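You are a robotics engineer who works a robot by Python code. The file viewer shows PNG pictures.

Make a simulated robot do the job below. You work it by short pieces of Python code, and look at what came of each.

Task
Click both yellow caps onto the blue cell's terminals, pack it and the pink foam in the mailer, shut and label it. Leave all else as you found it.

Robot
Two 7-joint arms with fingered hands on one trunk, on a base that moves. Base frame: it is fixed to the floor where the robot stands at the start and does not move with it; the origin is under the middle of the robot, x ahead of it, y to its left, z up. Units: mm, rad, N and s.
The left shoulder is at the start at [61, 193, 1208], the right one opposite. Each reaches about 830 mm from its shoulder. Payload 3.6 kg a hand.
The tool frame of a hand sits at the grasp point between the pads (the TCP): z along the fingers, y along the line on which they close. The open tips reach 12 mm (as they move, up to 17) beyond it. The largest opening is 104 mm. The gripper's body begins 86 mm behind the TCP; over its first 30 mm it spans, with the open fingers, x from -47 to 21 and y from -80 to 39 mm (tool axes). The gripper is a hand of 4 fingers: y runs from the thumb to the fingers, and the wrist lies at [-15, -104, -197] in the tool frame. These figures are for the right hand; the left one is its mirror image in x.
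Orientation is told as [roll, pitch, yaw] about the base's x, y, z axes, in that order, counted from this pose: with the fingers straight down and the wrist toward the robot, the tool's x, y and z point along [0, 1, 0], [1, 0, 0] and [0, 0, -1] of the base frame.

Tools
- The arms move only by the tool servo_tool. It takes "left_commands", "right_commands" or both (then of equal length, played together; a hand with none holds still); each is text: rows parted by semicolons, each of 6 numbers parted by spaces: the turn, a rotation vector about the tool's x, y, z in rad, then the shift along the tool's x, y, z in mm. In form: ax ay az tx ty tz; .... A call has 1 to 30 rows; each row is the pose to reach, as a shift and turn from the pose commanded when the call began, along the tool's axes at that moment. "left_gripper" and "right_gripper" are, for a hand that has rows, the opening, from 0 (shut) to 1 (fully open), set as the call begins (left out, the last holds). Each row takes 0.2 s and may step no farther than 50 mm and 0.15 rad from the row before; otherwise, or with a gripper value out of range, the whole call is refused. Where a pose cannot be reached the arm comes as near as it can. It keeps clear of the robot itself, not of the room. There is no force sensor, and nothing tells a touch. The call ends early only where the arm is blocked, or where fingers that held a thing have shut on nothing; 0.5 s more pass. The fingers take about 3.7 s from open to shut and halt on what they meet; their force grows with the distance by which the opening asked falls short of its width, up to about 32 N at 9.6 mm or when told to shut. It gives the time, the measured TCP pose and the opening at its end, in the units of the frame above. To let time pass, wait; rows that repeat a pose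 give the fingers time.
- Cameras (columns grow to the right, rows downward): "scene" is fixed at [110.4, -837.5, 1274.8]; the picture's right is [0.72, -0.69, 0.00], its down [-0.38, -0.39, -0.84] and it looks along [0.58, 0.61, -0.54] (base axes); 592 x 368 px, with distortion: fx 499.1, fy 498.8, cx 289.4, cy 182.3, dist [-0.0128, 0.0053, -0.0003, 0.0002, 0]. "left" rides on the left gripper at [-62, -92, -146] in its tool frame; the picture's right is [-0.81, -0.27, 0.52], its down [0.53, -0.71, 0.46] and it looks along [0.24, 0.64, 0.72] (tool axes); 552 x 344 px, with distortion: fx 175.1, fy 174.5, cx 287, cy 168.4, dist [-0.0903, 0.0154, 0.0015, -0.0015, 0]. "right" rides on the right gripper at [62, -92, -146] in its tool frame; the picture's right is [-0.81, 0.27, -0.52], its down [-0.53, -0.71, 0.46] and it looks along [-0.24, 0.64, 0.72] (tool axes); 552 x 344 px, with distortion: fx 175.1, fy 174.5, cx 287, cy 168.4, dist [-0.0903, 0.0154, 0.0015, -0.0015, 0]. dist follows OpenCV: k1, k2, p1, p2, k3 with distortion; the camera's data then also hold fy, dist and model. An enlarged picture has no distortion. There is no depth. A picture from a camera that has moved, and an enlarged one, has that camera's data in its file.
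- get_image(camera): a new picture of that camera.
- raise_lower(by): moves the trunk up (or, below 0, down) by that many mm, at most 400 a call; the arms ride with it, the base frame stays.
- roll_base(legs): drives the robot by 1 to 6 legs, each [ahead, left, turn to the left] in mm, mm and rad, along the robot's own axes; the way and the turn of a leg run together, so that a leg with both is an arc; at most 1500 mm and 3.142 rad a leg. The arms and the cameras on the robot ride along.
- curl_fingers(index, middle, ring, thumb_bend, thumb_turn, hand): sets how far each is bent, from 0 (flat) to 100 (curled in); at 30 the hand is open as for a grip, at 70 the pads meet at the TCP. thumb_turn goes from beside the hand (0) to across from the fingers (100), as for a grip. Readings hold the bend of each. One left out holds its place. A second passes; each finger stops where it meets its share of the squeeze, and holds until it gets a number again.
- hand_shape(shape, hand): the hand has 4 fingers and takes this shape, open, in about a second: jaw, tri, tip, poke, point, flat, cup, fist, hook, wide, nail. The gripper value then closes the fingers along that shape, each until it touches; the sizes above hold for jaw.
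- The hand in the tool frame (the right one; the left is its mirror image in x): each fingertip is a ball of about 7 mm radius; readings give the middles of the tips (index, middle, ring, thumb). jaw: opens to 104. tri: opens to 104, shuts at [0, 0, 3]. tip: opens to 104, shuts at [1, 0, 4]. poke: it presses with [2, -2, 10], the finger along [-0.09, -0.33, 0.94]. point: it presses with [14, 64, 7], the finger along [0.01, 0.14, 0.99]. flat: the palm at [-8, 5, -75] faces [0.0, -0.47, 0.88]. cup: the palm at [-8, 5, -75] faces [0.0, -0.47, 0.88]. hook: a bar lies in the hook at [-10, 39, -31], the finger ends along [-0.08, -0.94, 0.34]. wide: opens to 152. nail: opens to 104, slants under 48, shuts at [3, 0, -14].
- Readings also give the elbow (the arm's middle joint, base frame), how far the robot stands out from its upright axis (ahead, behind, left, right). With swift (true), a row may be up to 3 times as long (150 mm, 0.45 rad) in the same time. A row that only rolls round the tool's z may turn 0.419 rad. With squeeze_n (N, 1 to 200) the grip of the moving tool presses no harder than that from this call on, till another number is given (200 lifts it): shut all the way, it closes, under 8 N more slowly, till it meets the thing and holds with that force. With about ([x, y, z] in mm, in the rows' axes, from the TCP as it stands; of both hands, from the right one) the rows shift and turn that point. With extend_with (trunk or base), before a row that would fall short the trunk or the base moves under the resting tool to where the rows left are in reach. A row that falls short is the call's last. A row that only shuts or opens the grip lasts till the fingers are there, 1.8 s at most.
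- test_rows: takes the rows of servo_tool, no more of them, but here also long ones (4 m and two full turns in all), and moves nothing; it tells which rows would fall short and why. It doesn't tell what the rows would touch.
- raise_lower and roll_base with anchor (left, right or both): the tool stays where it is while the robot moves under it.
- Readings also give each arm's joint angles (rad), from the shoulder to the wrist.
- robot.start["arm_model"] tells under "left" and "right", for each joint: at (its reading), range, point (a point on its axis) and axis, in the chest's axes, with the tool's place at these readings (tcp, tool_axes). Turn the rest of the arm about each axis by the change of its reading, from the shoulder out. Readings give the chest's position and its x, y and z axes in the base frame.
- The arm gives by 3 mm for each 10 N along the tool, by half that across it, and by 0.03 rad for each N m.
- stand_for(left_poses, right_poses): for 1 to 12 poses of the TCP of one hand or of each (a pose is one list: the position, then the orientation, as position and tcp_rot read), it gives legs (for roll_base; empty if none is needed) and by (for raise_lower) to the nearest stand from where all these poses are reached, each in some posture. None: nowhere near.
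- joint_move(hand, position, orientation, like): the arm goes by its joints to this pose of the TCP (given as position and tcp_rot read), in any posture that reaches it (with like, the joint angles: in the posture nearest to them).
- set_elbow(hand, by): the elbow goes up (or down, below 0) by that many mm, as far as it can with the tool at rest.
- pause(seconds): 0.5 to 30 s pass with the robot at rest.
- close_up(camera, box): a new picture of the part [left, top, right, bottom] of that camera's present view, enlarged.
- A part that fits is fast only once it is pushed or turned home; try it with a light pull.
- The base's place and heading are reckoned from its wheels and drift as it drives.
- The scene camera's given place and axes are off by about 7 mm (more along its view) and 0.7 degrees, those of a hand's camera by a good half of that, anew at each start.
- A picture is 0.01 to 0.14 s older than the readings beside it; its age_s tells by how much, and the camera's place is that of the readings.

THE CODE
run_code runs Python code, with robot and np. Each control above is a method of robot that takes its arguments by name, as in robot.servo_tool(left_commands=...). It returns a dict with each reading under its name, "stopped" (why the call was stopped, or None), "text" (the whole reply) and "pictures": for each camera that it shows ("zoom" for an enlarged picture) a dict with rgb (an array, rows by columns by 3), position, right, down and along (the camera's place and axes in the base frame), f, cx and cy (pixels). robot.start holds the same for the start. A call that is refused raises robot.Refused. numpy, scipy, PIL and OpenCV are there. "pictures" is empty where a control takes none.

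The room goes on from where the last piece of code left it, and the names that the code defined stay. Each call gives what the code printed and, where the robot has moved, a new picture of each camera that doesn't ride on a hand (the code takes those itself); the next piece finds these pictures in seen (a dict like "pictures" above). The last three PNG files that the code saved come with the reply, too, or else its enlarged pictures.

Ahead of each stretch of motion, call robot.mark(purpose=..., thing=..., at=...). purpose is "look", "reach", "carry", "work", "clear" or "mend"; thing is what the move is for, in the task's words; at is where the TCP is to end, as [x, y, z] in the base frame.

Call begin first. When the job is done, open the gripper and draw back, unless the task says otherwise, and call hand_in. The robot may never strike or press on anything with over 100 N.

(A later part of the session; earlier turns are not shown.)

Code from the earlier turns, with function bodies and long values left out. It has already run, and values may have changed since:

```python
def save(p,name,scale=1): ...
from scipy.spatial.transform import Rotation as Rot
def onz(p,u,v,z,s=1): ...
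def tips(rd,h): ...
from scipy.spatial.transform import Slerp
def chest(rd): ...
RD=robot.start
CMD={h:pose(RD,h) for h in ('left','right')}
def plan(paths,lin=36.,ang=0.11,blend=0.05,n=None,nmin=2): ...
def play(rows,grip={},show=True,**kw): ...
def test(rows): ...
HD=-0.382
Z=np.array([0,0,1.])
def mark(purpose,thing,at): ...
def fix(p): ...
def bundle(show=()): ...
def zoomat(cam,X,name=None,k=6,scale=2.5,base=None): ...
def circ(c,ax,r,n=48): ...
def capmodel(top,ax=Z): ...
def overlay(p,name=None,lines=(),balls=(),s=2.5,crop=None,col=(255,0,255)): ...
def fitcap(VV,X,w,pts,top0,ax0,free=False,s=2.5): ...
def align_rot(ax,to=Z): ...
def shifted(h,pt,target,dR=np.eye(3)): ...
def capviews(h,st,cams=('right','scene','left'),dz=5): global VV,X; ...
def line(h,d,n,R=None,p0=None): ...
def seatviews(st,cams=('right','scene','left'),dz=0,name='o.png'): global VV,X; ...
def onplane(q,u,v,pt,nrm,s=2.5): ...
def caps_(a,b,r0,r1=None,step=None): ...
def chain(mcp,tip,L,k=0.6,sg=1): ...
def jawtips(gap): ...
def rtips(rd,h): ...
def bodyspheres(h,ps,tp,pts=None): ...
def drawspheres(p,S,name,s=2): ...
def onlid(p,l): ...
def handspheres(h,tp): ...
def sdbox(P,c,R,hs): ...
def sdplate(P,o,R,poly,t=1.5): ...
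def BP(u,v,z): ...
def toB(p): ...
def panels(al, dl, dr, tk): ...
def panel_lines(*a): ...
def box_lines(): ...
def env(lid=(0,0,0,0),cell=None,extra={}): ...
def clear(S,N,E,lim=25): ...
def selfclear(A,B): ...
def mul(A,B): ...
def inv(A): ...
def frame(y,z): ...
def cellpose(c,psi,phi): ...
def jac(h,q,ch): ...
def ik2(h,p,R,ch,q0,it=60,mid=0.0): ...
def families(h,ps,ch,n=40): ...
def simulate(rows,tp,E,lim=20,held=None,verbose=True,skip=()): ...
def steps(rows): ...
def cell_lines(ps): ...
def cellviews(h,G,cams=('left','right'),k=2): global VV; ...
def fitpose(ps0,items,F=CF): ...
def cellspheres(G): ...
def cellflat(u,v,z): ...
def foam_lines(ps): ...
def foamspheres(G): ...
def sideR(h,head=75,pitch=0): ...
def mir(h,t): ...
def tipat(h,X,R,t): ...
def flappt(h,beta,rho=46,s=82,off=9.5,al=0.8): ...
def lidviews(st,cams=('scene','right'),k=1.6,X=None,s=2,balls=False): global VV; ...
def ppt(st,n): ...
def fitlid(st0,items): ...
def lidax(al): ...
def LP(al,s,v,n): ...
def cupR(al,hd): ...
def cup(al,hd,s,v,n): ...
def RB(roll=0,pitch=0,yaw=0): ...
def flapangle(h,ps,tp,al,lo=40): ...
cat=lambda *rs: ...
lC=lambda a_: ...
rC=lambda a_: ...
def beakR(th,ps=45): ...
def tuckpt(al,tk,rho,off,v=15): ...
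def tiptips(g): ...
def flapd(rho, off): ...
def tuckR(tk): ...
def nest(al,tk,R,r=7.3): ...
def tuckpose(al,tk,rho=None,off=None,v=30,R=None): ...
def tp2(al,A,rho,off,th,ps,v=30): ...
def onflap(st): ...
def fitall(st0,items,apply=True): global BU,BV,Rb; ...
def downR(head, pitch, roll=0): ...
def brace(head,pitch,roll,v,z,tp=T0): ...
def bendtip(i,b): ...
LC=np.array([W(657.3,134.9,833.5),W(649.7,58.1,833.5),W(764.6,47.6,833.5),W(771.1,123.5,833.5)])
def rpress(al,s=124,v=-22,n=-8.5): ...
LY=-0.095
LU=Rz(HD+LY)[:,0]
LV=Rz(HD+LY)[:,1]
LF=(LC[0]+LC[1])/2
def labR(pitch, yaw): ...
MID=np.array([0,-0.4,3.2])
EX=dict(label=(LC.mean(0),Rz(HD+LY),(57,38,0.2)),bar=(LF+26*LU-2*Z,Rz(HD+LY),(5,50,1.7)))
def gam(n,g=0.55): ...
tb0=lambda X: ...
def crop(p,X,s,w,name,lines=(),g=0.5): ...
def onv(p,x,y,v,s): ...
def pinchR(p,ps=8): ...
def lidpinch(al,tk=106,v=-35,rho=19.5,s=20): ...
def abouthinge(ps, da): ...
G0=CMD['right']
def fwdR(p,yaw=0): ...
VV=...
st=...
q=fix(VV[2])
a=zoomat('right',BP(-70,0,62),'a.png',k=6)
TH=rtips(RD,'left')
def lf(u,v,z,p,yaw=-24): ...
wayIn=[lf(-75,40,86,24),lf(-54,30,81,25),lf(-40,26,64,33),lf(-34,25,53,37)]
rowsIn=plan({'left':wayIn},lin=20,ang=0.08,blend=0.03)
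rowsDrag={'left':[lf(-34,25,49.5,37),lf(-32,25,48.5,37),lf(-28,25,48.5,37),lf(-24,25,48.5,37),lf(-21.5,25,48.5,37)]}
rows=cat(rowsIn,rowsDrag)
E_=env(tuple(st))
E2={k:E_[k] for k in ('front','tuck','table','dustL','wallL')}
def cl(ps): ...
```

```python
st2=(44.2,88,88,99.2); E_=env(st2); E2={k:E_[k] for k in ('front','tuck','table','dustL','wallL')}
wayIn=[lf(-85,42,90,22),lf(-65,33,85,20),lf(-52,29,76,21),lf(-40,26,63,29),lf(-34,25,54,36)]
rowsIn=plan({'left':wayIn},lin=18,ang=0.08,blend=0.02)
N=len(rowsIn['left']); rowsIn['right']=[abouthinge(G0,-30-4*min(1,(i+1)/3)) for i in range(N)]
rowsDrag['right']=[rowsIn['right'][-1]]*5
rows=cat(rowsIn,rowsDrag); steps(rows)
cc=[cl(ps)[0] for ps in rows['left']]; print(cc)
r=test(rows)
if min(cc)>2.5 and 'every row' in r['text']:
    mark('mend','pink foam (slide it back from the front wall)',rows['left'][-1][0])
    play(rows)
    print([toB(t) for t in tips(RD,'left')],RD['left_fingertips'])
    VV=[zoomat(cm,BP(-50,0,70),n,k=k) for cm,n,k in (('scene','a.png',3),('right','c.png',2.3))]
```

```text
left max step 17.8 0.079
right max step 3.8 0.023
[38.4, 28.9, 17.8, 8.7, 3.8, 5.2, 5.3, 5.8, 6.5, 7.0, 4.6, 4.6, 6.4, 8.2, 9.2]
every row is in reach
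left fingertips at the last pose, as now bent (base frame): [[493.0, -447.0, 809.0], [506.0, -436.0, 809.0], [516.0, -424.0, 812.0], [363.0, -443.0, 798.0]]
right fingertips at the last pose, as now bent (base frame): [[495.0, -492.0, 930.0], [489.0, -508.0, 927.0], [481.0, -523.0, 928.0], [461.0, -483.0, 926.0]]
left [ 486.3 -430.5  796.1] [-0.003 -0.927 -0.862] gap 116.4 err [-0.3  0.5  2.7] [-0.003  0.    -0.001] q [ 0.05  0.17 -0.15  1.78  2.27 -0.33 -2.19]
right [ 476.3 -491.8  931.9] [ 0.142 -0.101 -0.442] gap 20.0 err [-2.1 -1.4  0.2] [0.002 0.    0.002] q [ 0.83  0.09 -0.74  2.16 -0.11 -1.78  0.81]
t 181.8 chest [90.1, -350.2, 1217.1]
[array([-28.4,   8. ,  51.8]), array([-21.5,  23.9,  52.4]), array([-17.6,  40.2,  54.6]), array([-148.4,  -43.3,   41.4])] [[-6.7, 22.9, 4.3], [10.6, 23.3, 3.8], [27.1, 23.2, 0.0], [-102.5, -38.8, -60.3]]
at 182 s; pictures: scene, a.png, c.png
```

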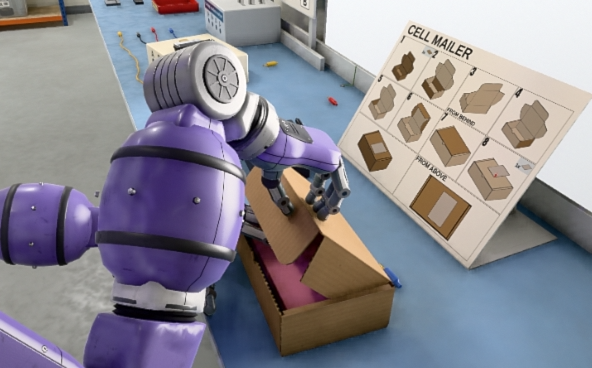

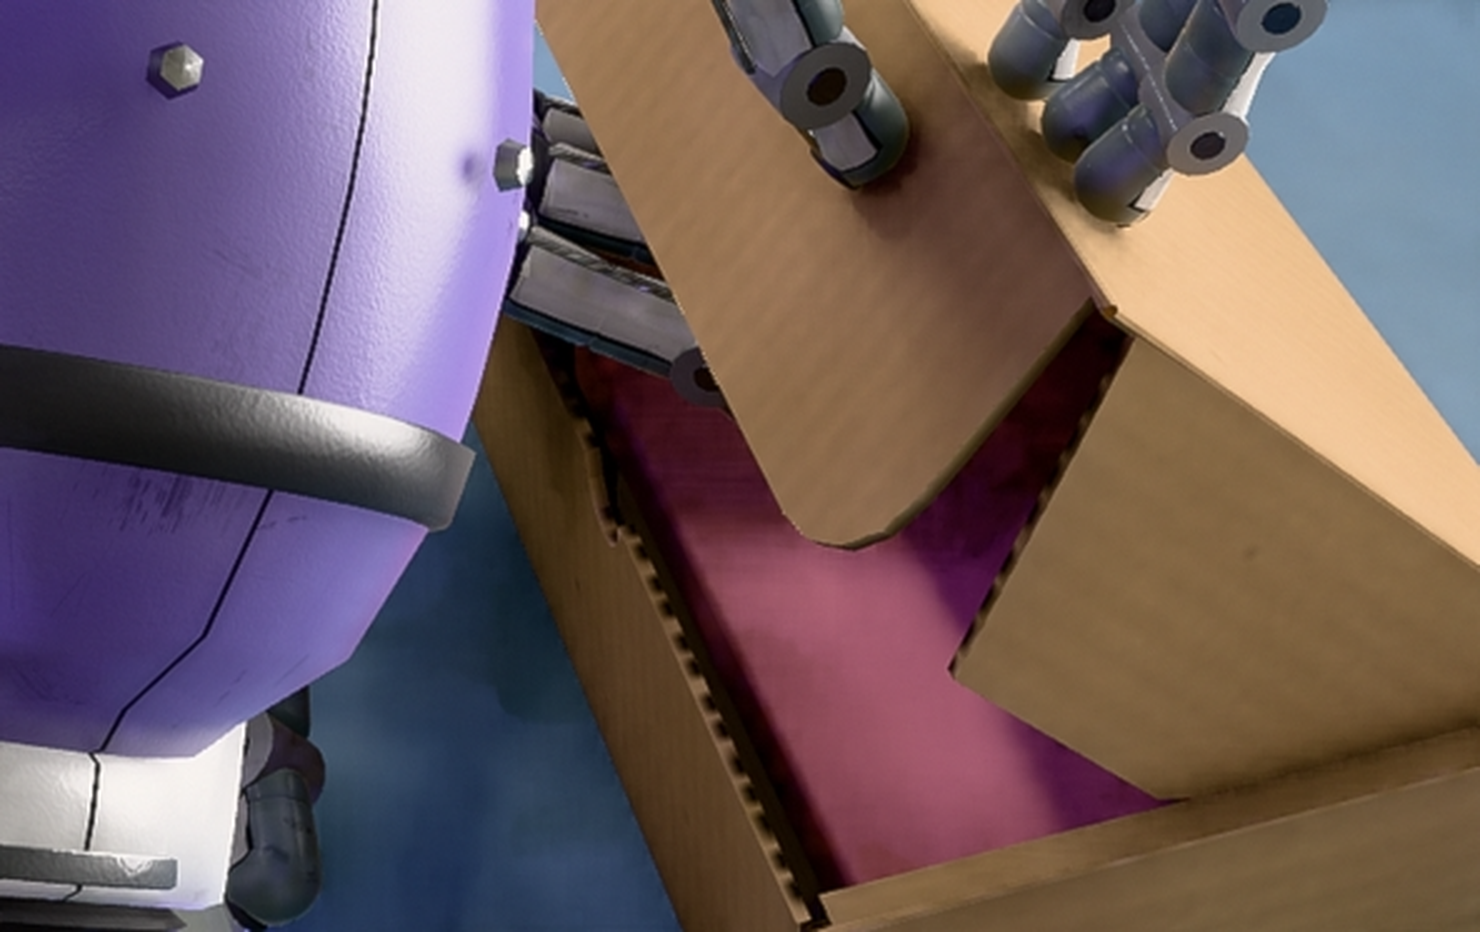

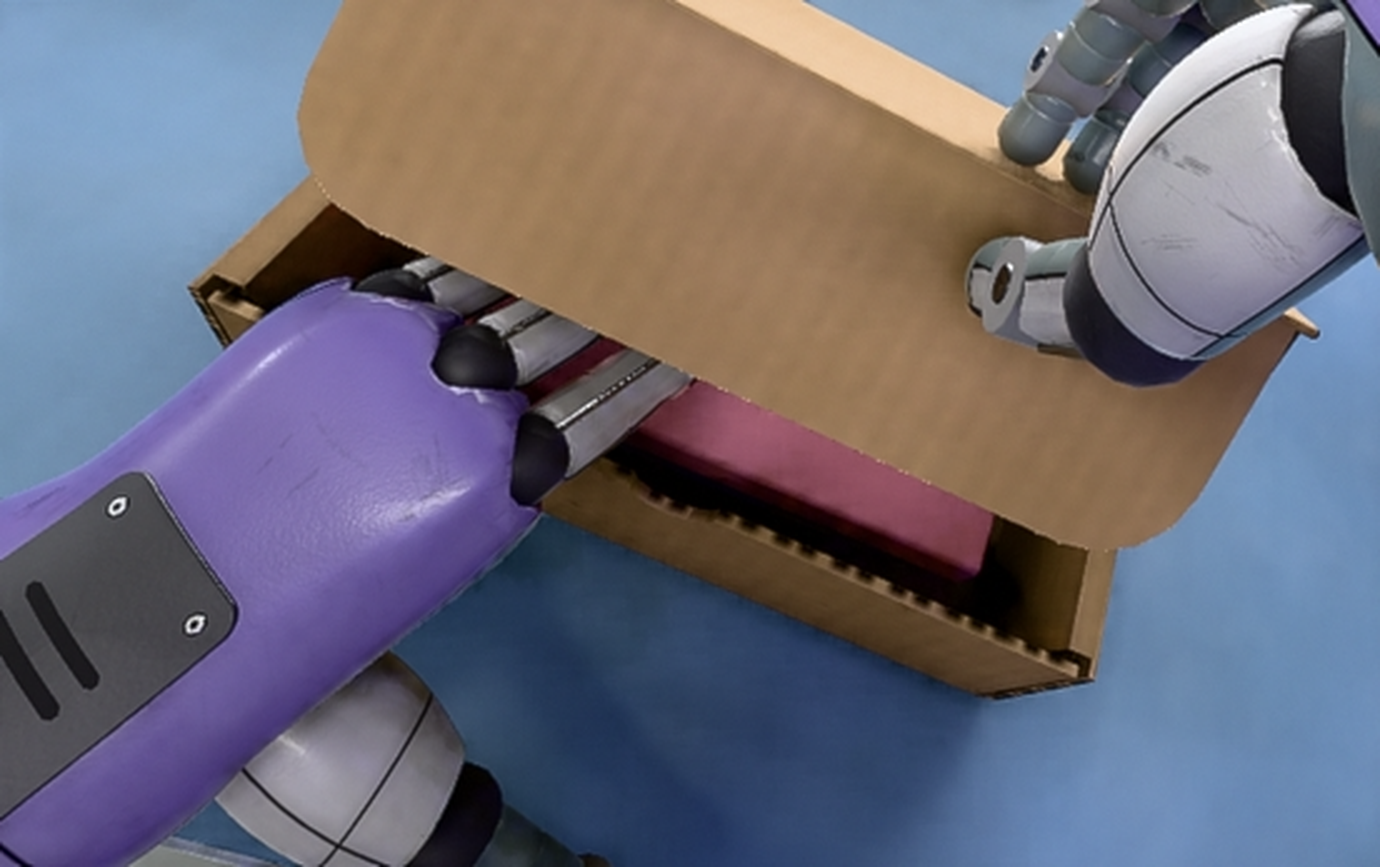

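```python
q=fix(VV[1]); print('foam',toB(onz(q,975,570,804,2.5)),toB(onz(q,650,440,804,2.5)),'wall',toB(onz(q,900,588,832,2.5)))
wayOut=[lf(-24,25,56,36),lf(-40,26,64,29),lf(-52,29,76,21),lf(-65,33,85,20),lf(-93,36,88,20)]
Lr=plan({'left':wayOut},lin=20,ang=0.09,blend=0.02)['left']; N=len(Lr)
da=[-34]*(N-2)+[-33.5,-32]+[-29.5,-26.5,-23.5,-21,-19.3,-18.2,-17.4,-17]
Lr=Lr+[Lr[-1]]*4+[lf(u,36,88,20) for u in (-89,-84,-80,-78.5)]
rows={'left':Lr,'right':[abouthinge(G0,d) for d in da]}; steps(rows)
out=[]
for i,ps in enumerate(Lr):
    E_=env((78.2+da[i],88,88,99.2)); E2={k:E_[k] for k in ('front','tuck','table','dustL','wallL')}; out.append(cl(ps)[0])
print(out)
simulate(rows,{},{},14); r=test(rows)
if 'every row' in r['text']:
    mark('mend','mailer lid (tuck the flap in again)',rows['right'][-1][0])
    play(rows)
    print([toB(t) for t in tips(RD,'left')],RD['right_fingertips'])
    lidviews((61.2,88,88,106),('scene','right'),k=3,X=BP(-65,-20,90))
```

```text
foam [-57.6 -84.7  44. ] [-60.   13.6  44. ] wall [-75.5 -58.1  72. ]
left max step 18.8 0.089
right max step 7.2 0.052
[6.6, 8.4, 5.8, 4.9, 5.9, 11.4, 16.3, 16.3, 14.3, 9.7, 7.1, 3.0, -0.9, -4.2, -5.3]
rows 15 ik 0.1 self (55.4, 'indexD', 'thumbD', 14) {'left': array([-0.06, -0.18,  0.21,  1.74,  2.2 , -0.95, -2.29]), 'right': array([ 0.63,  0.24, -0.97,  2.22, -0.5 , -1.46,  0.99])}
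[]
every row is in reach
left fingertips at the last pose, as now bent (base frame): [[446.0, -413.0, 849.0], [459.0, -402.0, 850.0], [469.0, -389.0, 851.0], [320.0, -414.0, 813.0]]
right fingertips at the last pose, as now bent (base frame): [[471.0, -481.0, 901.0], [468.0, -498.0, 900.0], [459.0, -512.0, 900.0], [443.0, -473.0, 889.0]]
left [ 442.7 -400.3  828.4] [ 0.001 -1.225 -0.865] gap 116.1 err [-0.5  0.1 -0.5] [-0.002 -0.002 -0.   ] q [-0.09 -0.02  0.05  1.74  2.46 -0.82 -2.46]
right [ 456.  -479.4  900.8] [ 0.144 -0.399 -0.442] gap 19.8 err [-0.3  0.4  1.5] [ 0.003 -0.002  0.003] q [ 0.62  0.24 -0.95  2.23 -0.5  -1.45  0.98]
t 185.3 chest [90.3, -350.1, 1217.3]
[array([-85.8,  19.1,  87.7]), array([-79.2,  35.1,  87.1]), array([-76.1,  50.9,  87.7]), array([-199.3,  -35.5,   52.3])] [[6.5, 13.9, 2.0], [-11.5, 17.0, 2.9], [-27.3, 14.6, 0.3], [-0.2, -17.1, 2.4]]
at 185 s; pictures: scene, z0.png, z1.png
```

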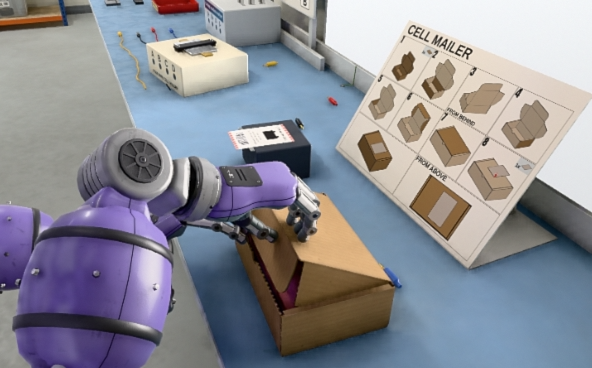

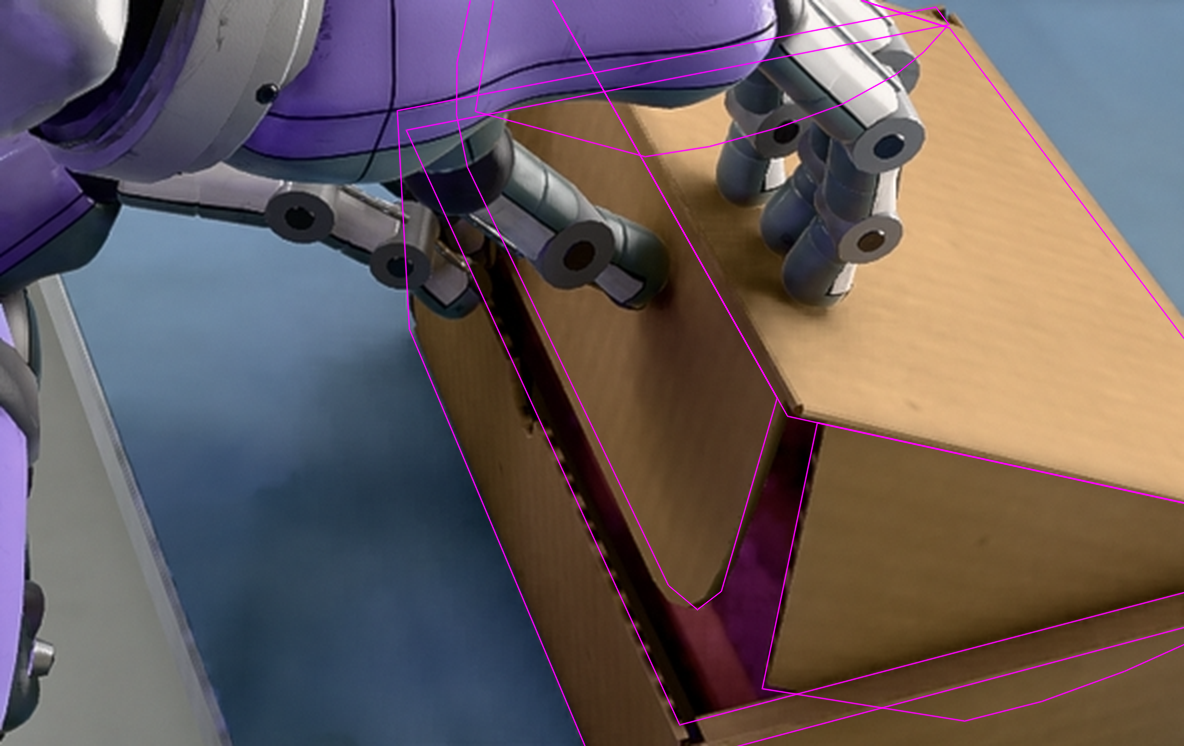

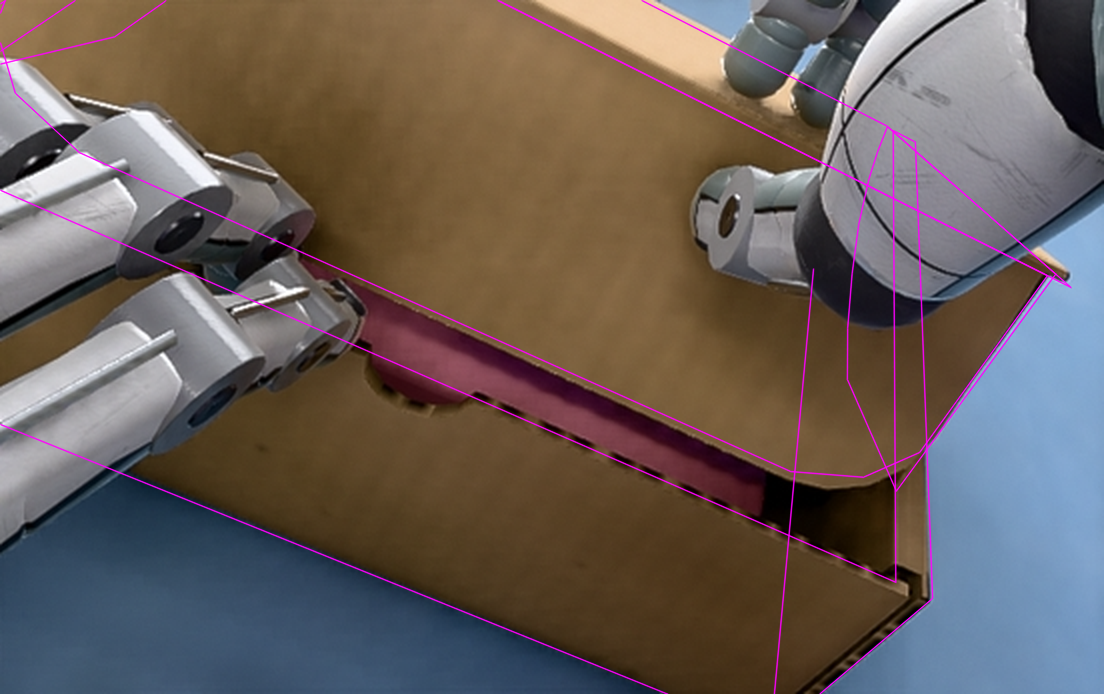

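```python
da=[-15.7,-13.7,-11.5,-9.2,-7,-5.2,-4.2]
Lr=[lf(-78.5,36,z,20) for z in (87,86,85.5,85.5)]+[lf(-85,39,87,20),lf(-99,48,89,20.5),lf(-110,60,91,21)]
rows={'left':Lr,'right':[abouthinge(G0,d) for d in da]}; steps(rows)
r=test(rows)
if 'every row' in r['text']:
    mark('work','mailer lid',rows['right'][-1][0])
    play(rows)
    print([toB(t) for t in tips(RD,'right')],RD['right_fingertips'])
    lidviews((73.5,88,88,103),('scene','right'),k=3,X=BP(-65,-40,90))
```

```text
left max step 16.9 0.009
right max step 5.5 0.04
every row is in reach
left fingertips at the last pose, as now bent (base frame): [[428.0, -378.0, 851.0], [441.0, -367.0, 851.0], [450.0, -353.0, 852.0], [302.0, -378.0, 817.0]]
right fingertips at the last pose, as now bent (base frame): [[460.0, -475.0, 877.0], [456.0, -492.0, 877.0], [447.0, -506.0, 876.0], [435.0, -470.0, 859.0]]
left [ 422.9 -364.6  832.2] [-0.006 -1.204 -0.861] gap 116.1 err [-2.   0.4  0.1] [-0.001  0.002 -0.003] q [-0.18  0.01  0.1   1.81  2.47 -0.85 -2.42]
right [ 443.5 -475.6  871.7] [ 0.142 -0.619 -0.444] gap 19.6 err [-2.4 -0.8  0.8] [0.003 0.002 0.001] q [ 0.51  0.33 -1.08  2.14 -0.87 -1.23  1.23]
t 187.1 chest [90.3, -350.2, 1216.9]
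[array([-48.7, -31.3, 118.9]), array([-44.4, -48.5, 116.3]), array([-46.3, -65.8, 117.9]), array([-73.1, -37.9,  99.8])] [[6.5, 13.9, 2.0], [-11.2, 15.8, 4.1], [-28.0, 15.2, -0.7], [-0.2, -17.1, 2.4]]
at 187 s; pictures: scene, z0.png, z1.png
```

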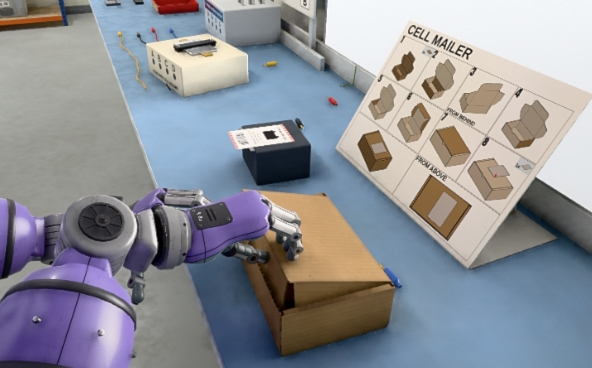

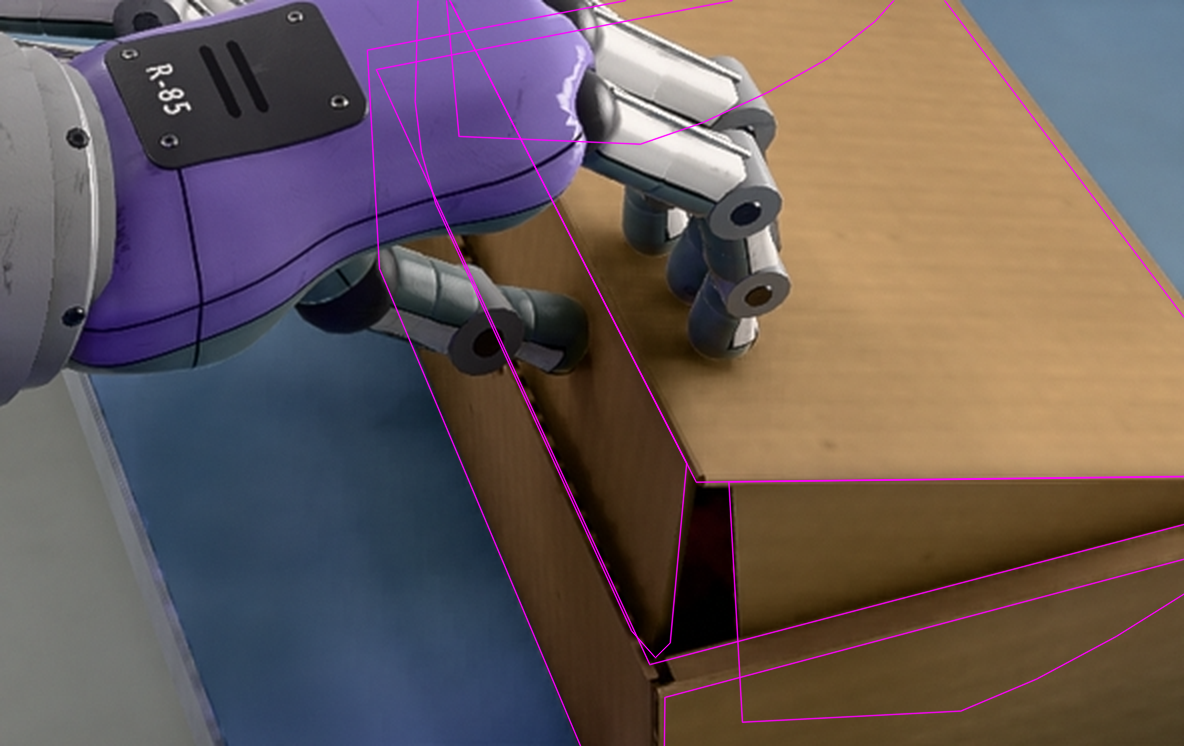

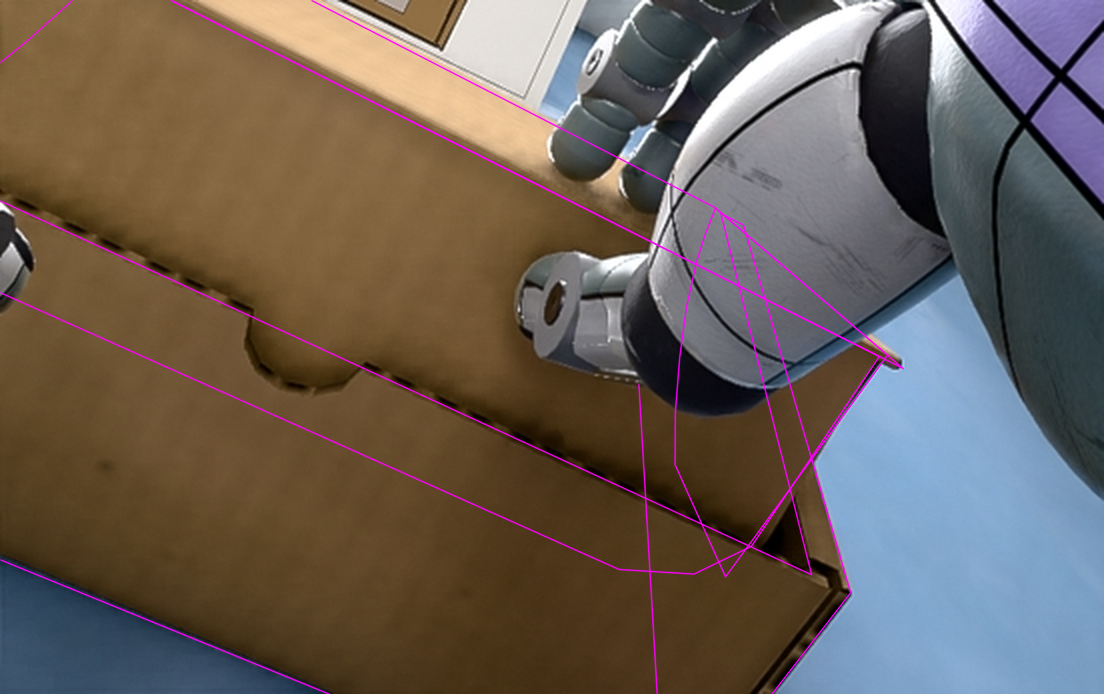

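```python
RQ=CMD['right'][1]
def rp2(al,gap,s=122,v=-46,n=-8.5): return tipat('right',LP(al,s,v,n),RQ,jawtips(gap)[1])
print(toB(CMD['right'][0]),toB(rp2(73.5,18)[0]))
rows={'right':[rp2(73.5,g_,n=-8.8) for g_ in (22,28,34,40)]+[rp2(74,45),rp2(75,50),rp2(76.5,50),rp2(78,50),rp2(79.5,50),rp2(80.7,50),rp2(81.5,50)]}; steps(rows)
mark('work','mailer lid',rows['right'][-1][0])
play(rows,grip={'right':50/104},squeeze_n=200)
print([toB(t) for t in tips(RD,'right')],RD['right_fingertips'])
lidviews((81,88,88,98),('scene','right'),k=3,X=BP(-65,-40,80))
```

```text
[-58.8 -36.3 110.9] [-57.5 -35.7 111.3]
right max step 4.4 0.0
left [ 423.4 -365.   831.8] [-0.006 -1.204 -0.861] gap 116.1 err [-1.5 -0.  -0.3] [-0.001  0.002 -0.003] q [-0.18  0.01  0.1   1.8   2.47 -0.85 -2.42]
right [ 431.  -467.4  845.3] [ 0.142 -0.621 -0.443] gap 50.2 err [-0.2 -0.2 -0.3] [0.002 0.    0.002] q [ 0.47  0.34 -1.11  2.08 -0.96 -1.2   1.32]
t 190.7 chest [90.7, -349.1, 1217.6]
[array([-46.8, -28.7, 101.6]), array([-45.5, -45.8, 100. ]), array([-45.4, -63.1, 100.6]), array([-100.3,  -34.6,   63.7])] [[6.7, 32.7, 4.4], [-10.6, 32.9, 4.0], [-27.6, 33.3, 1.1], [1.0, -32.8, 3.3]]
at 191 s; pictures: scene, z0.png, z1.png
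```

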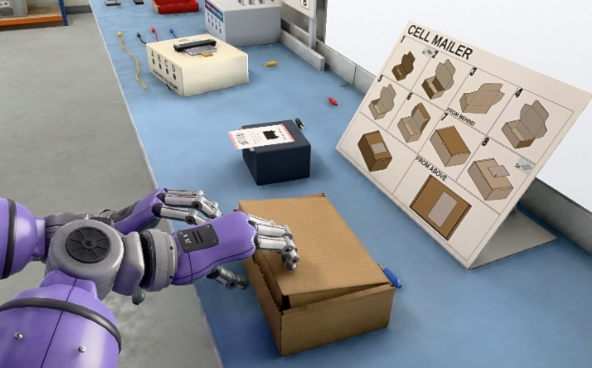

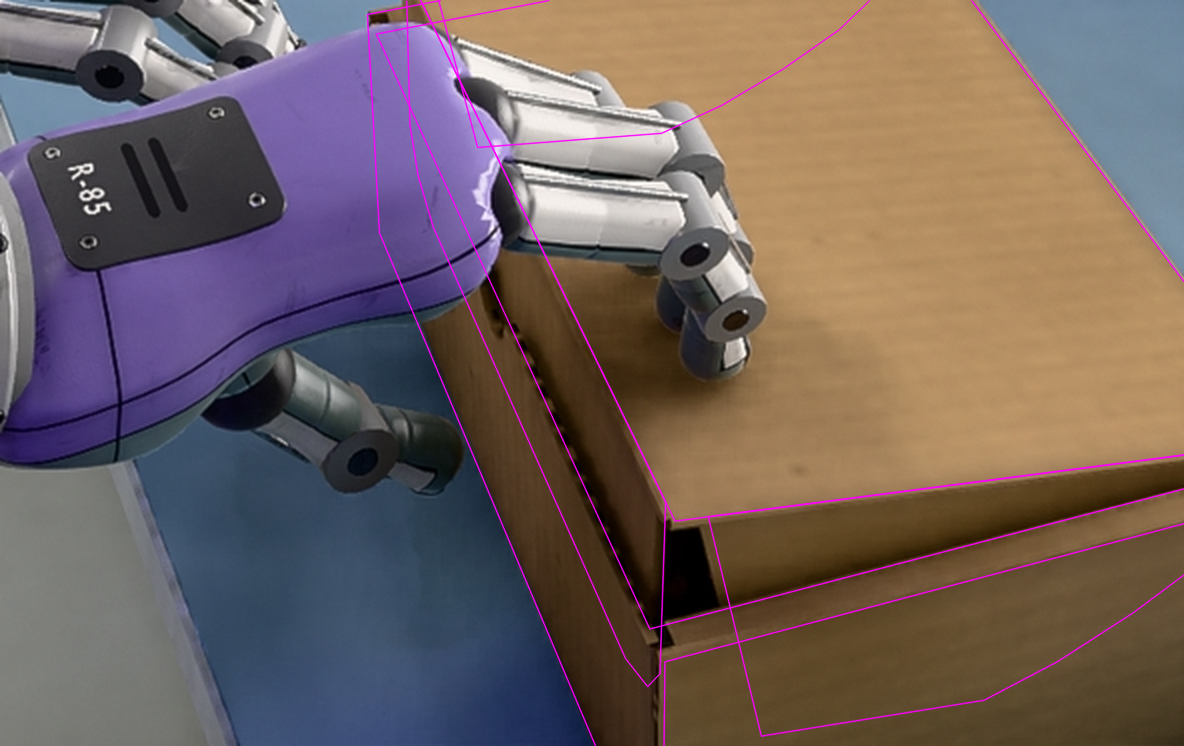

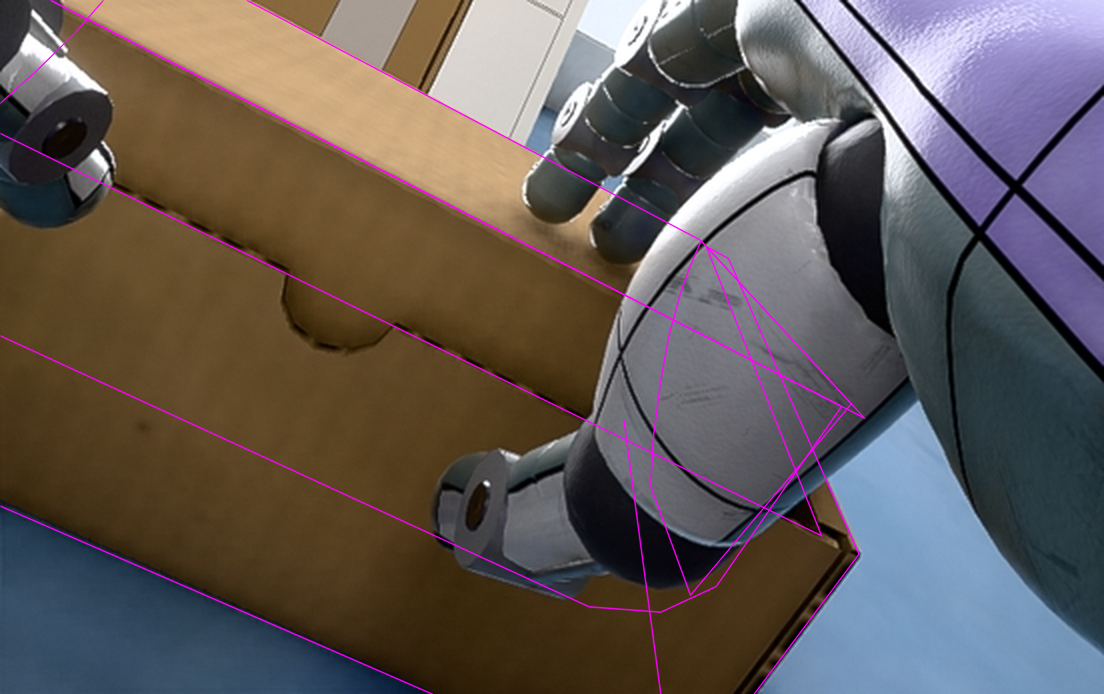

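```python
ch=chest(RD); T26=jawtips(26)
for dl in (-24,-32):
    for pit in (24,28,32):
        G=tipat('left',LF+12*LU,labR(pit,HD+LY+np.radians(dl)),MID); q,er=ik2('left',*G,ch,RD['left_joint angles'],it=100)
        S,N=bodyspheres('left',G,T26,jac('left',q,ch)[3]); print(dl,pit,round(er,1),q.round(2),clear(S,N,env((90,90,90,90),extra=EX),30)[:5])
Raway=(BP(20,-140,130),downR(50,75))
for dl in (24,32):
    L=[tipat('left',BP(-45,v,z),beakR(th,dl),MID) for v,z,th in ((60,125,25),(60,125,25),(20,125,25),(-20,118,22),(-20,100,14),(-20,92,10))]
    print(dl); r=test({'left':L,'right':[(CMD['right'][0]+[0,0,60],CMD['right'][1])]+[Raway]*5})
```

```text
-24 24 0.0 [ 0.39  0.57  0.26  0.99  2.62 -1.18 -2.11] [(10.3, 'label/thumbD'), (10.5, 'table/wrist'), (11.1, 'label/middleD'), (11.3, 'label/indexD'), (11.6, 'bar/middleD')]
-24 28 0.0 [ 0.34  0.6   0.25  1.08  2.6  -1.09 -2.06] [(9.3, 'label/thumbD'), (10.4, 'label/middleD'), (10.6, 'label/indexD'), (10.9, 'bar/middleD'), (11.3, 'bar/indexD')]
-24 32 0.1 [ 0.3   0.64  0.23  1.15  2.58 -1.   -2.  ] [(8.4, 'label/thumbD'), (9.6, 'label/middleD'), (9.9, 'label/indexD'), (10.1, 'bar/middleD'), (10.4, 'bar/indexD')]
-32 24 0.1 [ 0.54  0.64  0.16  0.76  2.61 -1.39 -2.1 ] [(5.0, 'table/wrist'), (10.2, 'label/thumbD'), (11.1, 'label/middleD'), (11.3, 'label/indexD'), (11.6, 'bar/middleD')]
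-32 28 0.0 [ 0.48  0.67  0.15  0.87  2.59 -1.29 -2.05] [(9.2, 'label/thumbD'), (10.4, 'label/middleD'), (10.6, 'label/indexD'), (10.9, 'bar/middleD'), (11.5, 'bar/indexD')]
-32 32 0.0 [ 0.43  0.7   0.14  0.97  2.57 -1.2  -2.  ] [(8.2, 'label/thumbD'), (9.6, 'label/middleD'), (9.9, 'label/indexD'), (10.1, 'bar/middleD'), (10.6, 'bar/indexD')]
24
every row is in reach
left fingertips at the last pose, as now bent (base frame): [[465.0, -472.0, 874.0], [478.0, -461.0, 873.0], [487.0, -448.0, 873.0], [342.0, -482.0, 831.0]]
right fingertips at the last pose, as now bent (base frame): [[498.0, -585.0, 894.0], [506.0, -600.0, 894.0], [512.0, -616.0, 898.0], [444.0, -616.0, 878.0]]
32
every row is in reach
left fingertips at the last pose, as now bent (base frame): [[464.0, -472.0, 874.0], [478.0, -463.0, 873.0], [490.0, -451.0, 872.0], [341.0, -466.0, 833.0]]
right fingertips at the last pose, as now bent (base frame): [[498.0, -585.0, 894.0], [506.0, -600.0, 894.0], [512.0, -616.0, 898.0], [444.0, -616.0, 878.0]]
at 191 s; pictures: scene
```

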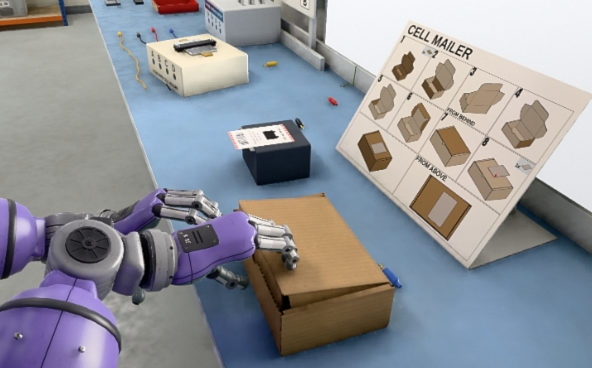

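```python
GL=tipat('left',LF+12*LU,labR(26,HD+LY+np.radians(-24)),MID); PL=(GL[0]-30*LU,GL[1])
Rm=Slerp([0,1],Rot.from_matrix([CMD['left'][1],GL[1]]))
wayL=[(BP(-118,175,84),Rm(0.45).as_matrix()),(GL[0]-70*LU-22*LV+5*Z,Rm(0.95).as_matrix()),PL]
rows=plan({'left':wayL,'right':[rp2(a_,50) for a_ in (84.5,88,91.3)]},lin=32,ang=0.1,blend=0.05); steps(rows)
simulate(rows,{'left':T26},env((81,88,90,98),extra=EX),20,skip=('r:lid','r:tuck')); r=test(rows)
if 'every row' in r['text']:
    mark('work','mailer lid',rows['right'][-1][0])
    play(rows,grip={'left':30/152})
    print(RD['left_shape'],RD['left_bend'],RD['left_fingertips']); print([toB(t) for t in tips(RD,'right')],RD['right_fingertips'])
    a=zoomat('scene',BP(-30,-70,72),'a.png',k=3.5); b=zoomat('right',BP(-72,20,72),'b.png',k=2); c=zoomat('scene',LF,'c.png',k=4)
```

```text
left max step 30.5 0.01
right max step 2.0 0.0
rows 13 ik 0.0 self (69.1, 'palm', 'camera', 0) {'left': array([ 0.34,  0.43,  0.55,  1.11,  2.31, -1.25, -1.93]), 'right': array([ 0.38,  0.3 , -1.04,  2.02, -1.03, -1.09,  1.34])}
[(11.4, 'l:label/middleD', 12), (13.0, 'l:label/ringD', 12), (14.8, 'l:label/indexD', 12), (16.3, 'r:front/thumbD', 0), (16.9, 'r:front/indexD', 12), (17.7, 'r:front/middleD', 12), (17.9, 'r:front/ringD', 12)]
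every row is in reach
left fingertips at the last pose, as now bent (base frame): [[628.0, -158.0, 853.0], [642.0, -147.0, 853.0], [652.0, -134.0, 855.0], [501.0, -152.0, 827.0]]
right fingertips at the last pose, as now bent (base frame): [[456.0, -473.0, 841.0], [451.0, -489.0, 839.0], [443.0, -504.0, 840.0], [406.0, -455.0, 803.0]]
left [ 623.4 -143.1  835.2] [-0.004 -1.12  -0.896] gap 30.4 err [-1.3  0.6 -0.1] [-0.003 -0.001 -0.004] q [ 0.3   0.48  0.47  1.12  2.42 -1.21 -1.98]
right [ 429.2 -466.7  825.2] [ 0.141 -0.622 -0.444] gap 50.3 err [ 0.5 -0.7  0.3] [ 0.001 -0.    -0.   ] q [ 0.45  0.35 -1.12  2.02 -1.   -1.16  1.39]
t 193.8 chest [90.7, -349.1, 1217.3]
wide [59.0, 59.0, 58.0, 58.0, 100.0] [[-6.4, 22.1, 4.3], [10.9, 21.3, 4.1], [26.9, 21.5, -0.4], [0.1, -23.3, 3.7]]
[array([-48.8, -28.8,  81.5]), array([-48.5, -45.9,  79.2]), array([-47.4, -63.3,  80.6]), array([-102.2,  -34.7,   43.5])] [[6.7, 32.7, 4.4], [-10.5, 31.6, 4.0], [-27.6, 33.3, 1.1], [1.0, -32.8, 3.3]]
at 194 s; pictures: scene, a.png, b.png, c.png
```

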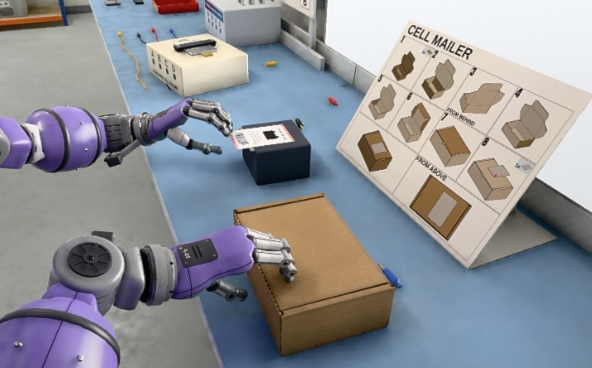

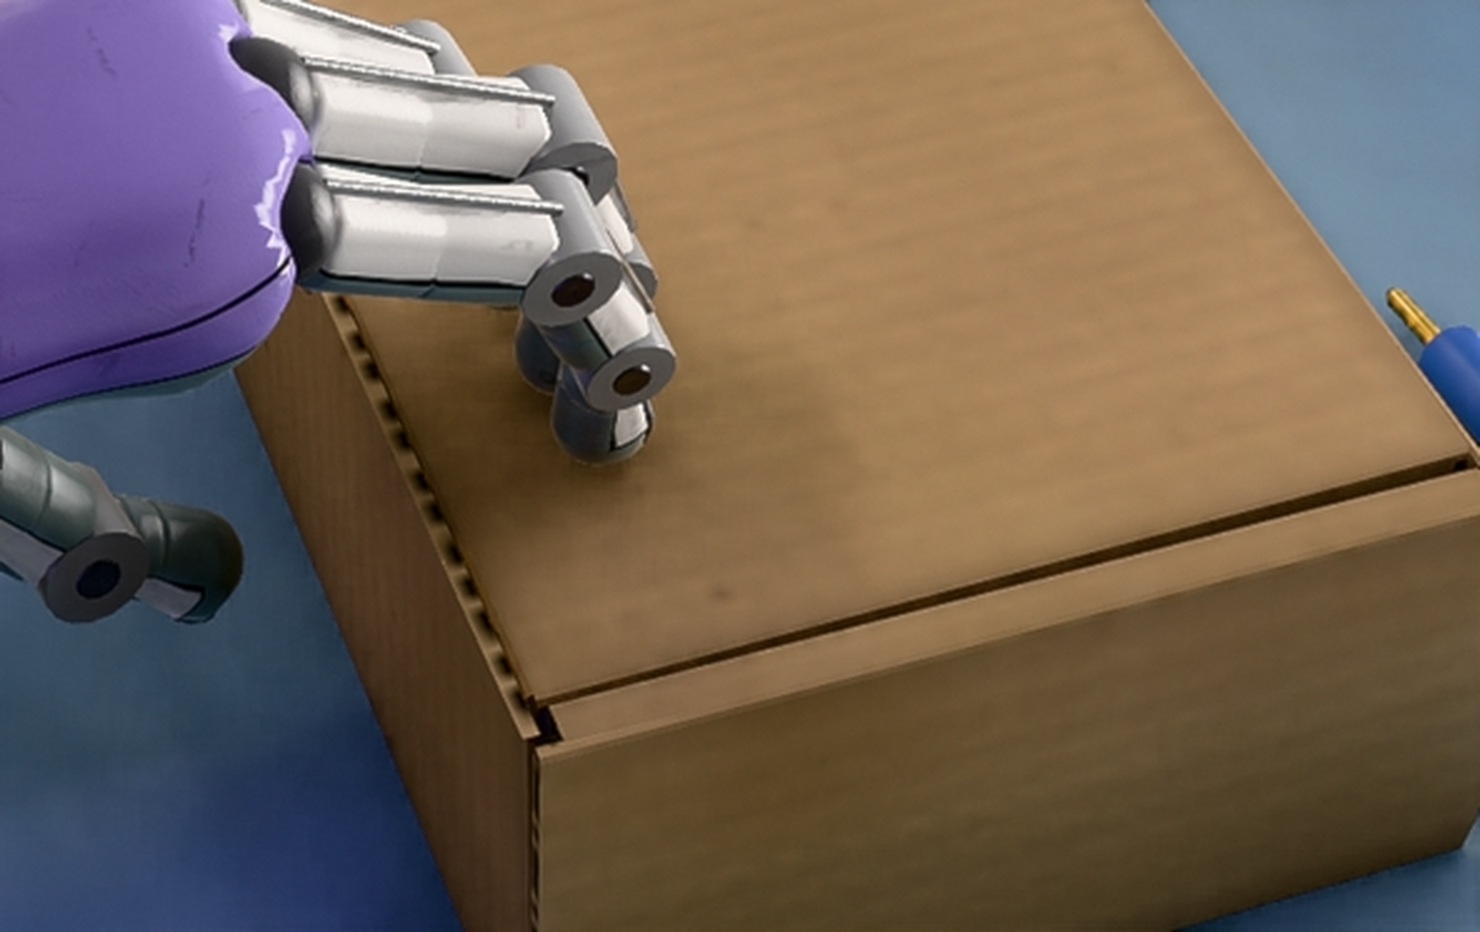

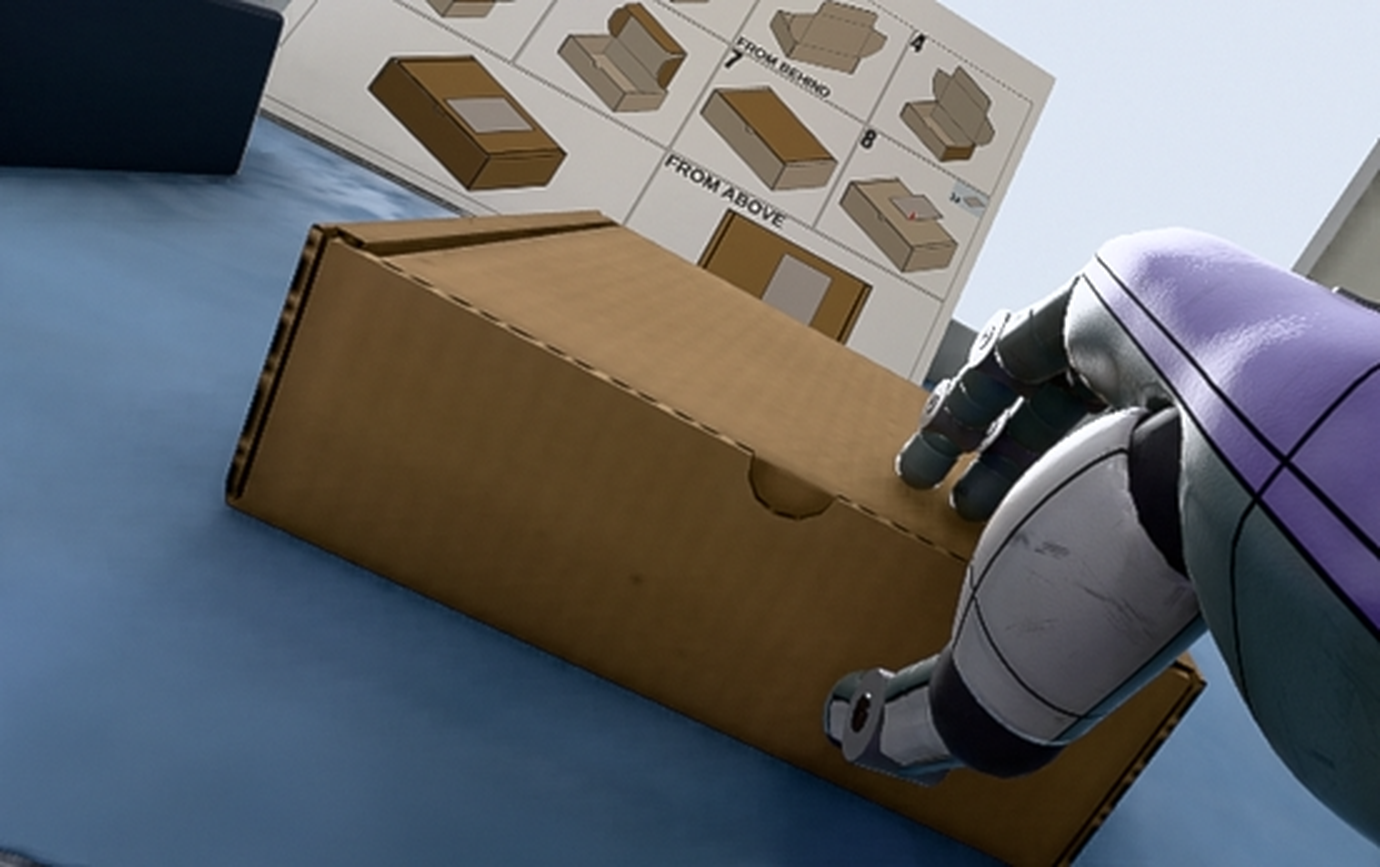

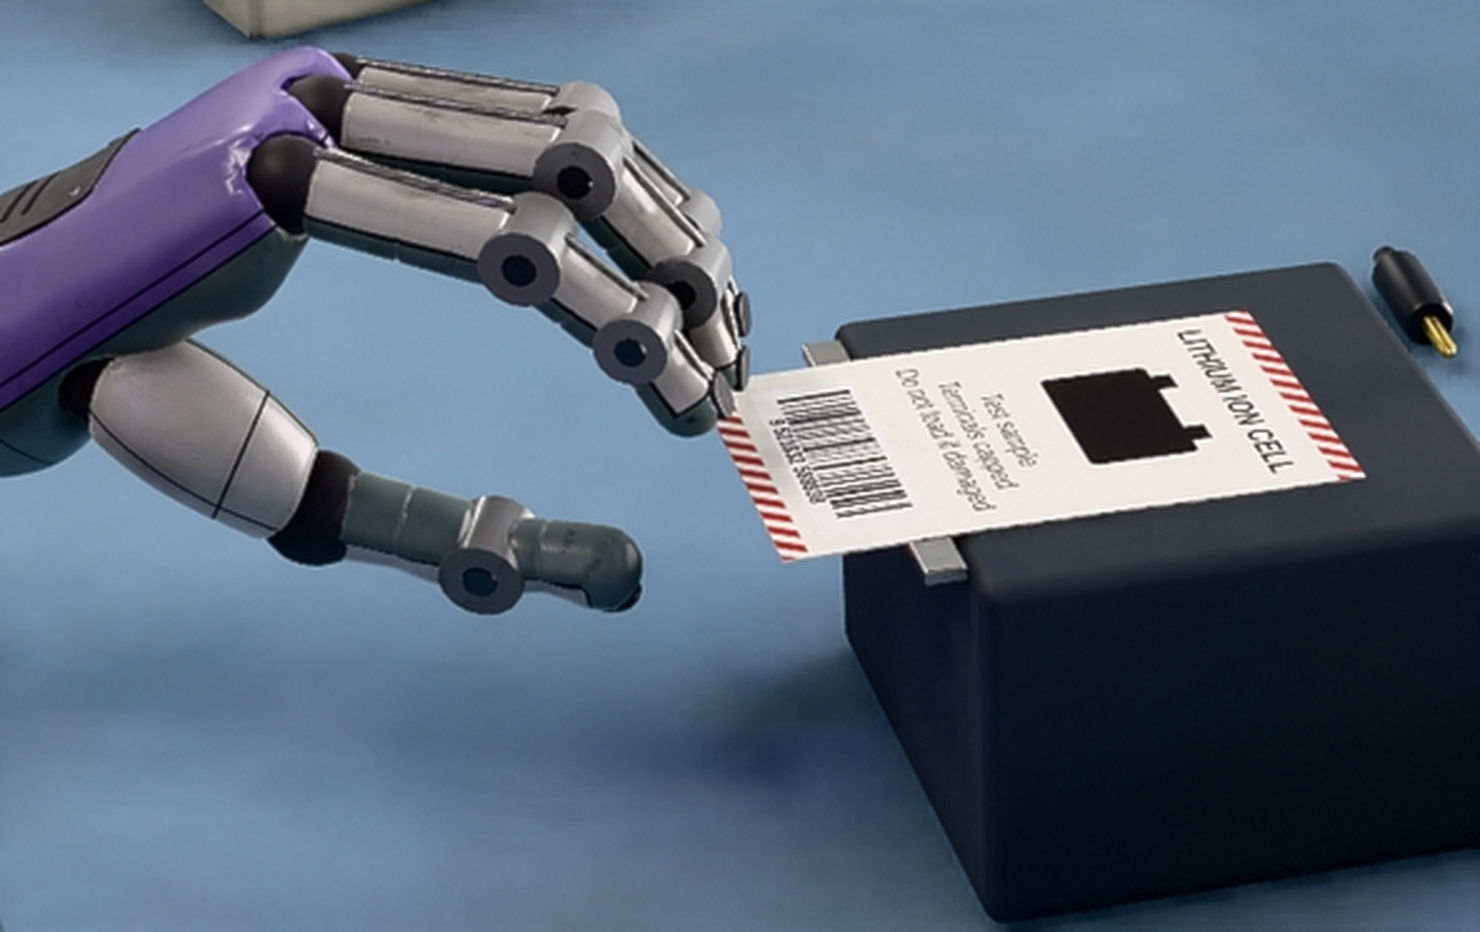

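```python
LAB3=c
d=zoomat('left',LF+10*LU,k=4); overlay(d,'a.png',[np.vstack([LC,LC[:1]])],s=2.5); save(d,'b.png',2.5)
e=zoomat('right',LF+10*LU,k=6); overlay(e,'c.png',[np.vstack([LC,LC[:1]])],s=2.5);
```

```text
at 194 s; pictures: a.png, b.png, c.png
```

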